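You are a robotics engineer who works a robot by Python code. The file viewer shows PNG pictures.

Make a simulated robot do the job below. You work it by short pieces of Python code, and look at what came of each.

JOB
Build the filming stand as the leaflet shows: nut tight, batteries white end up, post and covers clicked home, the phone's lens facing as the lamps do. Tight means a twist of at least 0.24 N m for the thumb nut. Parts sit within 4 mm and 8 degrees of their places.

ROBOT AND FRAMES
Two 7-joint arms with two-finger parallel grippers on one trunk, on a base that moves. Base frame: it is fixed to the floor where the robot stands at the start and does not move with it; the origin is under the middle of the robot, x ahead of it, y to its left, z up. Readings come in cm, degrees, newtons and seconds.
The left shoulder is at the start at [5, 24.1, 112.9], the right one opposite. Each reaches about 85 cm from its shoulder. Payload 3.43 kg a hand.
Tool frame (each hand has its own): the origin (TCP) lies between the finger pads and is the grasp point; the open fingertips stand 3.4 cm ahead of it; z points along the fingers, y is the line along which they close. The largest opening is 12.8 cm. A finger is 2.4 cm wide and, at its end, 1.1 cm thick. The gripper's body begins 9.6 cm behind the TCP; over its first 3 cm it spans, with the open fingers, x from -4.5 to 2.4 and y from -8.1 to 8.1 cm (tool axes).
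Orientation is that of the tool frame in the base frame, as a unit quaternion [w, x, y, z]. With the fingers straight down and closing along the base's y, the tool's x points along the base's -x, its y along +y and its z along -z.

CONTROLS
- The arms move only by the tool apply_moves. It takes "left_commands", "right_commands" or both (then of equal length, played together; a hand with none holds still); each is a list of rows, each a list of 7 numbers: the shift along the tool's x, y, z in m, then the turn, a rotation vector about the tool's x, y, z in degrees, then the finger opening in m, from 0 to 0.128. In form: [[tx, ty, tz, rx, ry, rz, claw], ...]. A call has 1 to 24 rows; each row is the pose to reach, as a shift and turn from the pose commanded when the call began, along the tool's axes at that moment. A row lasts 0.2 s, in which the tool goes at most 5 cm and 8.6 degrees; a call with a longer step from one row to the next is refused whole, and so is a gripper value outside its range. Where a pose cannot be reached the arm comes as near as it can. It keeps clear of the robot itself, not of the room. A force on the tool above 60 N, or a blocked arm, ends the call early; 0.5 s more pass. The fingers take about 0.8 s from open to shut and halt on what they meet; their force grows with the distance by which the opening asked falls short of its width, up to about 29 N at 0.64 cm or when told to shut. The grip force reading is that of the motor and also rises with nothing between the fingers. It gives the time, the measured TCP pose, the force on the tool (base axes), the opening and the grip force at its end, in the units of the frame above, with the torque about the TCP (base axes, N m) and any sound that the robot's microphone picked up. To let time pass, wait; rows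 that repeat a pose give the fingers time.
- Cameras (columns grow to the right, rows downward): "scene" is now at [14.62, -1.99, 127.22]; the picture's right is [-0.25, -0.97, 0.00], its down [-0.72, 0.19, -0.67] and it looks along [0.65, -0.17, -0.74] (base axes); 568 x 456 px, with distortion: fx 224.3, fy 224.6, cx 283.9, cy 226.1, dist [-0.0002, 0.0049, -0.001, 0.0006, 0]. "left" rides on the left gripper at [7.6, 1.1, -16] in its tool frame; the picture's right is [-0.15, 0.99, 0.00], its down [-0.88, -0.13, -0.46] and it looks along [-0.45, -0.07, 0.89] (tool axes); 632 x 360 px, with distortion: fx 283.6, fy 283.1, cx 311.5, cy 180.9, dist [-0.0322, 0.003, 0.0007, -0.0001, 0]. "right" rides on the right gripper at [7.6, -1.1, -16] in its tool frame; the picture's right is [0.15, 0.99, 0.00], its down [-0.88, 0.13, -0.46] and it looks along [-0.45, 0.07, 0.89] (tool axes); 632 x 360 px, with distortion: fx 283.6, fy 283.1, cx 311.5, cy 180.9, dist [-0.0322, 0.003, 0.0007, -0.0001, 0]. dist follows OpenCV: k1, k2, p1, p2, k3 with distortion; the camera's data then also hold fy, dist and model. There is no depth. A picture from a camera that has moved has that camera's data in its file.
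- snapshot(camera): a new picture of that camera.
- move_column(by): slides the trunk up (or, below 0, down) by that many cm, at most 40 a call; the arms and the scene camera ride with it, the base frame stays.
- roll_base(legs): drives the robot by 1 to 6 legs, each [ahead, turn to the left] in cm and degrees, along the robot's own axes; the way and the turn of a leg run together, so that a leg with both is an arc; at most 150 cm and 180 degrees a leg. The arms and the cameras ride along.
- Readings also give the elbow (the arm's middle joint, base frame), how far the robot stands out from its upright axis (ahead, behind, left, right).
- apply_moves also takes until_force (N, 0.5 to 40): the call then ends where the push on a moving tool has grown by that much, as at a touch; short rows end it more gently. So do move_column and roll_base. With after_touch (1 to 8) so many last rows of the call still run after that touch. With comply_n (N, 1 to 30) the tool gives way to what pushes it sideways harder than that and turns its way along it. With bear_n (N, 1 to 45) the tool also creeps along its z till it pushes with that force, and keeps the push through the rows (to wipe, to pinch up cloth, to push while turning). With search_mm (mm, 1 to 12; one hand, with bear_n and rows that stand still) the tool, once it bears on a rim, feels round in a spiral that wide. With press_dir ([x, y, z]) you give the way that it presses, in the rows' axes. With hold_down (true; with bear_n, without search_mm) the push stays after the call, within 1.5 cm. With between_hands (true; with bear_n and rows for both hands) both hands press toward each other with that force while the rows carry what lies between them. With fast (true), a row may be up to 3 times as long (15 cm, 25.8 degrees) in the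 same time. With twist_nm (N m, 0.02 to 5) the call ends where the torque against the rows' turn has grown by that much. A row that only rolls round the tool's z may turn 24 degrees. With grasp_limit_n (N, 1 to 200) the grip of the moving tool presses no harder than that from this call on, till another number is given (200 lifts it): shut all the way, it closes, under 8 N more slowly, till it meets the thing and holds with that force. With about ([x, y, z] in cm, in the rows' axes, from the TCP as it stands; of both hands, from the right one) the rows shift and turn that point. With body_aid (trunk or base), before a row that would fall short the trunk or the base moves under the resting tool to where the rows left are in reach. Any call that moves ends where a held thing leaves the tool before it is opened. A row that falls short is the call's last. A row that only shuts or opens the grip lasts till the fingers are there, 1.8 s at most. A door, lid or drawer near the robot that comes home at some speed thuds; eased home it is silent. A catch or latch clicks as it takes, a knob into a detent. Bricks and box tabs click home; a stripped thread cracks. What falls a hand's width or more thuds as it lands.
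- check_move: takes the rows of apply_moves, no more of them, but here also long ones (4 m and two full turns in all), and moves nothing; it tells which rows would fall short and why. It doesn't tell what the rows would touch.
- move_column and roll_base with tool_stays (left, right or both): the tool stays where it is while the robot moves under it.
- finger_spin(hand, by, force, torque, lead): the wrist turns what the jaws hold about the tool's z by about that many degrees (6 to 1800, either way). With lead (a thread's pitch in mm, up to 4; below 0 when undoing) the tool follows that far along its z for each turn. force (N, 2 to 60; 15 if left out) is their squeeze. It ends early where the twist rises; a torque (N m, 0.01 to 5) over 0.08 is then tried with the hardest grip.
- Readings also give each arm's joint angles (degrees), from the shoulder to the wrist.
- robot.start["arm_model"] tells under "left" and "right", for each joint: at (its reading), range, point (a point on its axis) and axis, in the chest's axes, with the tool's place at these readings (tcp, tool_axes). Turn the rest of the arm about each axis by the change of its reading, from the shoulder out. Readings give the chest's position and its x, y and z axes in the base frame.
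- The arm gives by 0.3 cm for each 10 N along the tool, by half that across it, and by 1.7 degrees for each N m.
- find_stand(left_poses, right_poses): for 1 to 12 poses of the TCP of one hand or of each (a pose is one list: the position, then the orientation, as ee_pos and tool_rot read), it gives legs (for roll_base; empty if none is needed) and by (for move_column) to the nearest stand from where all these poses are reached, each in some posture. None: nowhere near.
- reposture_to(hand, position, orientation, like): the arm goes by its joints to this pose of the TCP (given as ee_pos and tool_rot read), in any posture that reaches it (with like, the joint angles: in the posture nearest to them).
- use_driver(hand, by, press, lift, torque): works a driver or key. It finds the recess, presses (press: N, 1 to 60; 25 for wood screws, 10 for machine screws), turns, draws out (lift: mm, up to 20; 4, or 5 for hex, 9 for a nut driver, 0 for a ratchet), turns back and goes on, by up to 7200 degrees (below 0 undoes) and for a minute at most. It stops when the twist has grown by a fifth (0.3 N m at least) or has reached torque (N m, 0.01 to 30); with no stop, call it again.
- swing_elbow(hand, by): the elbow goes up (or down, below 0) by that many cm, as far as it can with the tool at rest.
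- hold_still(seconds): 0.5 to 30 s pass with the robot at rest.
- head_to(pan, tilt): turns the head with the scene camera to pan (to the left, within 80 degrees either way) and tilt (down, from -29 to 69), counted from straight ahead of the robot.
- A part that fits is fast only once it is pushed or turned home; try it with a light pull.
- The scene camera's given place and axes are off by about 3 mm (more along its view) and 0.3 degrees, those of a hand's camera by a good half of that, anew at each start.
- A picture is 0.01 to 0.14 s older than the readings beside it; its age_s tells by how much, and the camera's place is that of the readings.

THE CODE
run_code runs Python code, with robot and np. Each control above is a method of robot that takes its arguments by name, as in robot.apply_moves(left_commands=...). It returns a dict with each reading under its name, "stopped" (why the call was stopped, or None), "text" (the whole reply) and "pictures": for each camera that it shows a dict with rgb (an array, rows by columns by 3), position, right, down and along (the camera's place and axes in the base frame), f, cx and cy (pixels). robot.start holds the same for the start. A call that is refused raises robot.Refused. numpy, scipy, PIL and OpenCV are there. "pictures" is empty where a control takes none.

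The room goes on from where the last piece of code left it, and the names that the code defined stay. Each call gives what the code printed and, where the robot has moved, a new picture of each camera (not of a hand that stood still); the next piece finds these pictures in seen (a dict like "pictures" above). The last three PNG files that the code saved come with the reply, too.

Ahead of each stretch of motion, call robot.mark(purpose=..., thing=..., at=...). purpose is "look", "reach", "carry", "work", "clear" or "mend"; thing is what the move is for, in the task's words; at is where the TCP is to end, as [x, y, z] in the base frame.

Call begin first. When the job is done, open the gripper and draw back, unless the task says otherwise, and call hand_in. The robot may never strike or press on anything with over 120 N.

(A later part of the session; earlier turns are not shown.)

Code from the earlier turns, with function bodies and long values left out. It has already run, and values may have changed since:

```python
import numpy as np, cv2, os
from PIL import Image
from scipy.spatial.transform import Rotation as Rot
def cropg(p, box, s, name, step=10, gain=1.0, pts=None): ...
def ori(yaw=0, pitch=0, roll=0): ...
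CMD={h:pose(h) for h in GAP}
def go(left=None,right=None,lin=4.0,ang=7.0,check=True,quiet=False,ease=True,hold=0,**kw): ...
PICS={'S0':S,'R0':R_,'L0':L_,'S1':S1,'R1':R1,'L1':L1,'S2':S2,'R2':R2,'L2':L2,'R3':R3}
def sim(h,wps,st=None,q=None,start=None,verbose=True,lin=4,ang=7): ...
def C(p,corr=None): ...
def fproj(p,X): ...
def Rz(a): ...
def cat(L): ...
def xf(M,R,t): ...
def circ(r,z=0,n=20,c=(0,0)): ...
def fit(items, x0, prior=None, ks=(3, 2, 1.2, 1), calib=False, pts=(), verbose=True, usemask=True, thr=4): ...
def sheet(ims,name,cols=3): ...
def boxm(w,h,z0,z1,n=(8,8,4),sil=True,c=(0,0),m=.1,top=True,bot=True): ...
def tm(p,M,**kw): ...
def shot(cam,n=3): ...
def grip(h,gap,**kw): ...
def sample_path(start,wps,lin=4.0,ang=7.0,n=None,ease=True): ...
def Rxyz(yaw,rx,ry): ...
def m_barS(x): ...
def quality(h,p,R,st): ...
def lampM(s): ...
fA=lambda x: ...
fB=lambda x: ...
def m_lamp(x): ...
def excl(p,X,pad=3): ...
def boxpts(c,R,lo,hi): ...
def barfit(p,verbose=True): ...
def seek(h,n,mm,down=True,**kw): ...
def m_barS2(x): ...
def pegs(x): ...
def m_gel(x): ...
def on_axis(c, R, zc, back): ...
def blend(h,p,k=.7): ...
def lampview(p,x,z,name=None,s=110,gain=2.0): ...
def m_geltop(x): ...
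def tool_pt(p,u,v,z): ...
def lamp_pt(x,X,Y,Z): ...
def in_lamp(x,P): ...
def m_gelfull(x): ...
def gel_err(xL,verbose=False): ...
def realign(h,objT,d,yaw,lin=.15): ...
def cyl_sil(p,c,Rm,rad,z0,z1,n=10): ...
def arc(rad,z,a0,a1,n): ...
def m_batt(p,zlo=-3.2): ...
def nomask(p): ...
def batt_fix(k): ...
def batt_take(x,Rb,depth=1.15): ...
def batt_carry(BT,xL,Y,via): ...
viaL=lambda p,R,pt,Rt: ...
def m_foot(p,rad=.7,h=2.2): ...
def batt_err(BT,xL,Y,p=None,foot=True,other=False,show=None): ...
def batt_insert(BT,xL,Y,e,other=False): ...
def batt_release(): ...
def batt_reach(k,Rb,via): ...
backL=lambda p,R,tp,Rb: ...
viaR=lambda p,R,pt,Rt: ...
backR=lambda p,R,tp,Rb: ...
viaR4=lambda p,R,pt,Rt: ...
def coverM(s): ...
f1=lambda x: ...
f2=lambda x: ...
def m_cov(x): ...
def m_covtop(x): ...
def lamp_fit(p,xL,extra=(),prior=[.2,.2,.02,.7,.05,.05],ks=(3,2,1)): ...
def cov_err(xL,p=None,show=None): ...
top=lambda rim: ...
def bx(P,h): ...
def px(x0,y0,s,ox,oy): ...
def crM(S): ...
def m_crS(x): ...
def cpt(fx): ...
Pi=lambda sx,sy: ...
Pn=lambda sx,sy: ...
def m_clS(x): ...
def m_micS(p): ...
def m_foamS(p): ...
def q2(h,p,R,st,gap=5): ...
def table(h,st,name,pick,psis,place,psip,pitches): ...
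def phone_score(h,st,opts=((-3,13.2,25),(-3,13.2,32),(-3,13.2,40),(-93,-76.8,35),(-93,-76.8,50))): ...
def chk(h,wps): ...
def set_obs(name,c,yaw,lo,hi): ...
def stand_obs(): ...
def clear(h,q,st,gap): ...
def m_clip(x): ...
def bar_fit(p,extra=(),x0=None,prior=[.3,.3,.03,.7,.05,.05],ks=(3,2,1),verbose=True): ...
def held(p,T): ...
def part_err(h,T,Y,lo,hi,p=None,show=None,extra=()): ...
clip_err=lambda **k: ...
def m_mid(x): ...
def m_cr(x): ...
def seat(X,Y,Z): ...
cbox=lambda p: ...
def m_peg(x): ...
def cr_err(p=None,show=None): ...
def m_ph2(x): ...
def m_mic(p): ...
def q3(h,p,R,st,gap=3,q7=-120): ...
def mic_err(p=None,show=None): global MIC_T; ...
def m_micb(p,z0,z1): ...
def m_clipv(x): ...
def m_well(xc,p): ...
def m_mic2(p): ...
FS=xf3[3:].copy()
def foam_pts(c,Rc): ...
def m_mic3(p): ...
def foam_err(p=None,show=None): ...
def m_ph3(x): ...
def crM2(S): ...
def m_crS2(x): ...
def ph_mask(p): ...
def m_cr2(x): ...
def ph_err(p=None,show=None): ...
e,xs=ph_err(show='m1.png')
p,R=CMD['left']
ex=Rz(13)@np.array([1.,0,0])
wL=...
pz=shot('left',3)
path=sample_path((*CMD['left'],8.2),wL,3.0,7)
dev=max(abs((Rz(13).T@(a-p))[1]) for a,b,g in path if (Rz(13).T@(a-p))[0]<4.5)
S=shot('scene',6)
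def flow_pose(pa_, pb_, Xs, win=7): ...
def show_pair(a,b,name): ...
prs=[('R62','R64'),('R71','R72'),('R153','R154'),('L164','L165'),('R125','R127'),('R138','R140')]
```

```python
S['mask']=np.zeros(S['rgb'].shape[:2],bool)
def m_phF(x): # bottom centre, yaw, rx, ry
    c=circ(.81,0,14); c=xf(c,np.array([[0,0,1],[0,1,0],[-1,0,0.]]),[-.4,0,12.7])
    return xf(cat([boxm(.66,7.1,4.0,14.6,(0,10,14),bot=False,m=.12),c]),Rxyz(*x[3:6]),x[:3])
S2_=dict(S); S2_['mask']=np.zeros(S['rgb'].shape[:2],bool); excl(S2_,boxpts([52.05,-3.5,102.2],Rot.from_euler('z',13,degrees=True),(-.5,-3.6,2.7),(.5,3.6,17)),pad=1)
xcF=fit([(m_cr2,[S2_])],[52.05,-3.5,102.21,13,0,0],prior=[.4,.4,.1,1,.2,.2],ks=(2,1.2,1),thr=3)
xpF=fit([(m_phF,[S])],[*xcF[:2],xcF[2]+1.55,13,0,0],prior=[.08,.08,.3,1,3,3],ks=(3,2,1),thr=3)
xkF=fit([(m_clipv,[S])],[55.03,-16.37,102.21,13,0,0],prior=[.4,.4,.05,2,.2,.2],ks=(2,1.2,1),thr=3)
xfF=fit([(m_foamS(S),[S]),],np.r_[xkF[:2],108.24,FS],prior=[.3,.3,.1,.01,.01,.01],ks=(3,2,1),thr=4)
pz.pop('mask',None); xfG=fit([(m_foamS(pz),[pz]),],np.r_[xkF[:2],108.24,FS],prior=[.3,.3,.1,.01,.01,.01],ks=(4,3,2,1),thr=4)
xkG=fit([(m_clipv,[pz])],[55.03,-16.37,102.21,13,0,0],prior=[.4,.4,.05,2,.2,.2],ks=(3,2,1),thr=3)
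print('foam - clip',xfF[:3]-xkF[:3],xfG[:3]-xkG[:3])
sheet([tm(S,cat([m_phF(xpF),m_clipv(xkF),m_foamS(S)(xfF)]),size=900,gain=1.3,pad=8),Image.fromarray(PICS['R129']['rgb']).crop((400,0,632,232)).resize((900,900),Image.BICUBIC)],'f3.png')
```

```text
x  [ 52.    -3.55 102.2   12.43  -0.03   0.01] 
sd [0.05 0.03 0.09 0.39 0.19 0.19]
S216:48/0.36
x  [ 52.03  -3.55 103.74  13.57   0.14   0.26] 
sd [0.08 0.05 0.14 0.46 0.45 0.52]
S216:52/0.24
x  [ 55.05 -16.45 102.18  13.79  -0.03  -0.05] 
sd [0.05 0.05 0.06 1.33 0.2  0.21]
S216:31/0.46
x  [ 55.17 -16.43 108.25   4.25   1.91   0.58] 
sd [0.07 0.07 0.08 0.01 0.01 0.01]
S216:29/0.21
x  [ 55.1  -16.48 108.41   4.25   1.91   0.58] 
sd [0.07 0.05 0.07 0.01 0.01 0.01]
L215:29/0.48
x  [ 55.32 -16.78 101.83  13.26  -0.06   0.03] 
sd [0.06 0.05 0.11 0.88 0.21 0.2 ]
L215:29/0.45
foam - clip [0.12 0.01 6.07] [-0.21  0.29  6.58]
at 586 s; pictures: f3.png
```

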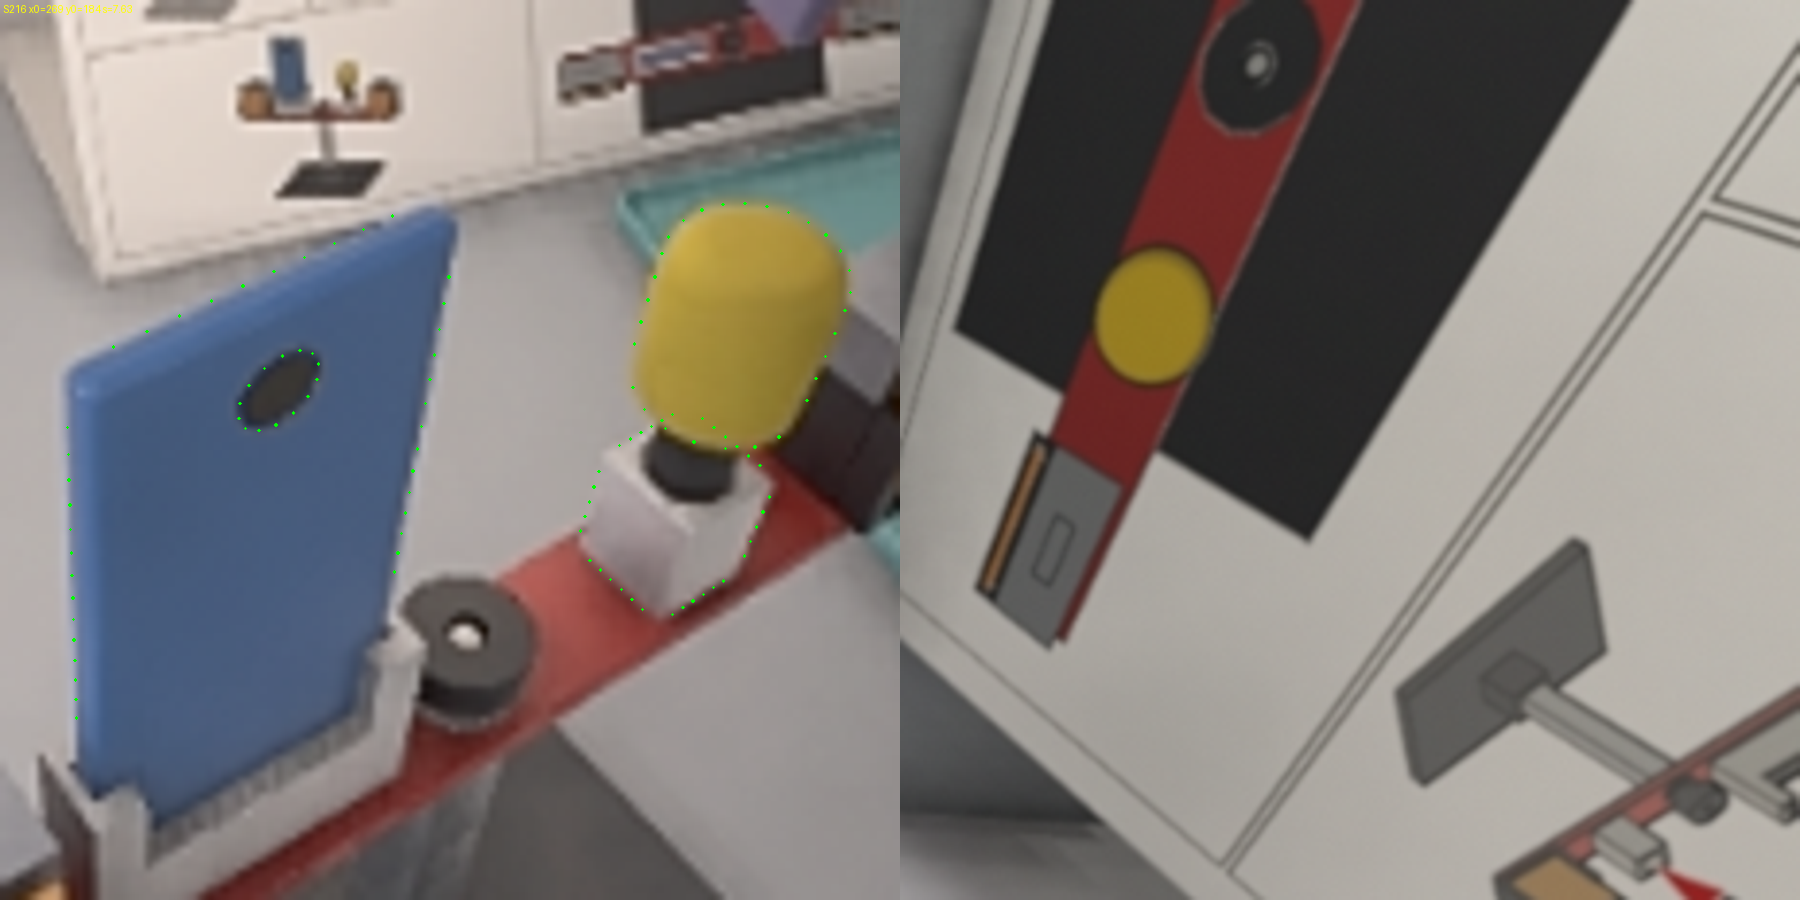

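Request:
hand_in()

```text
Handed in.
```

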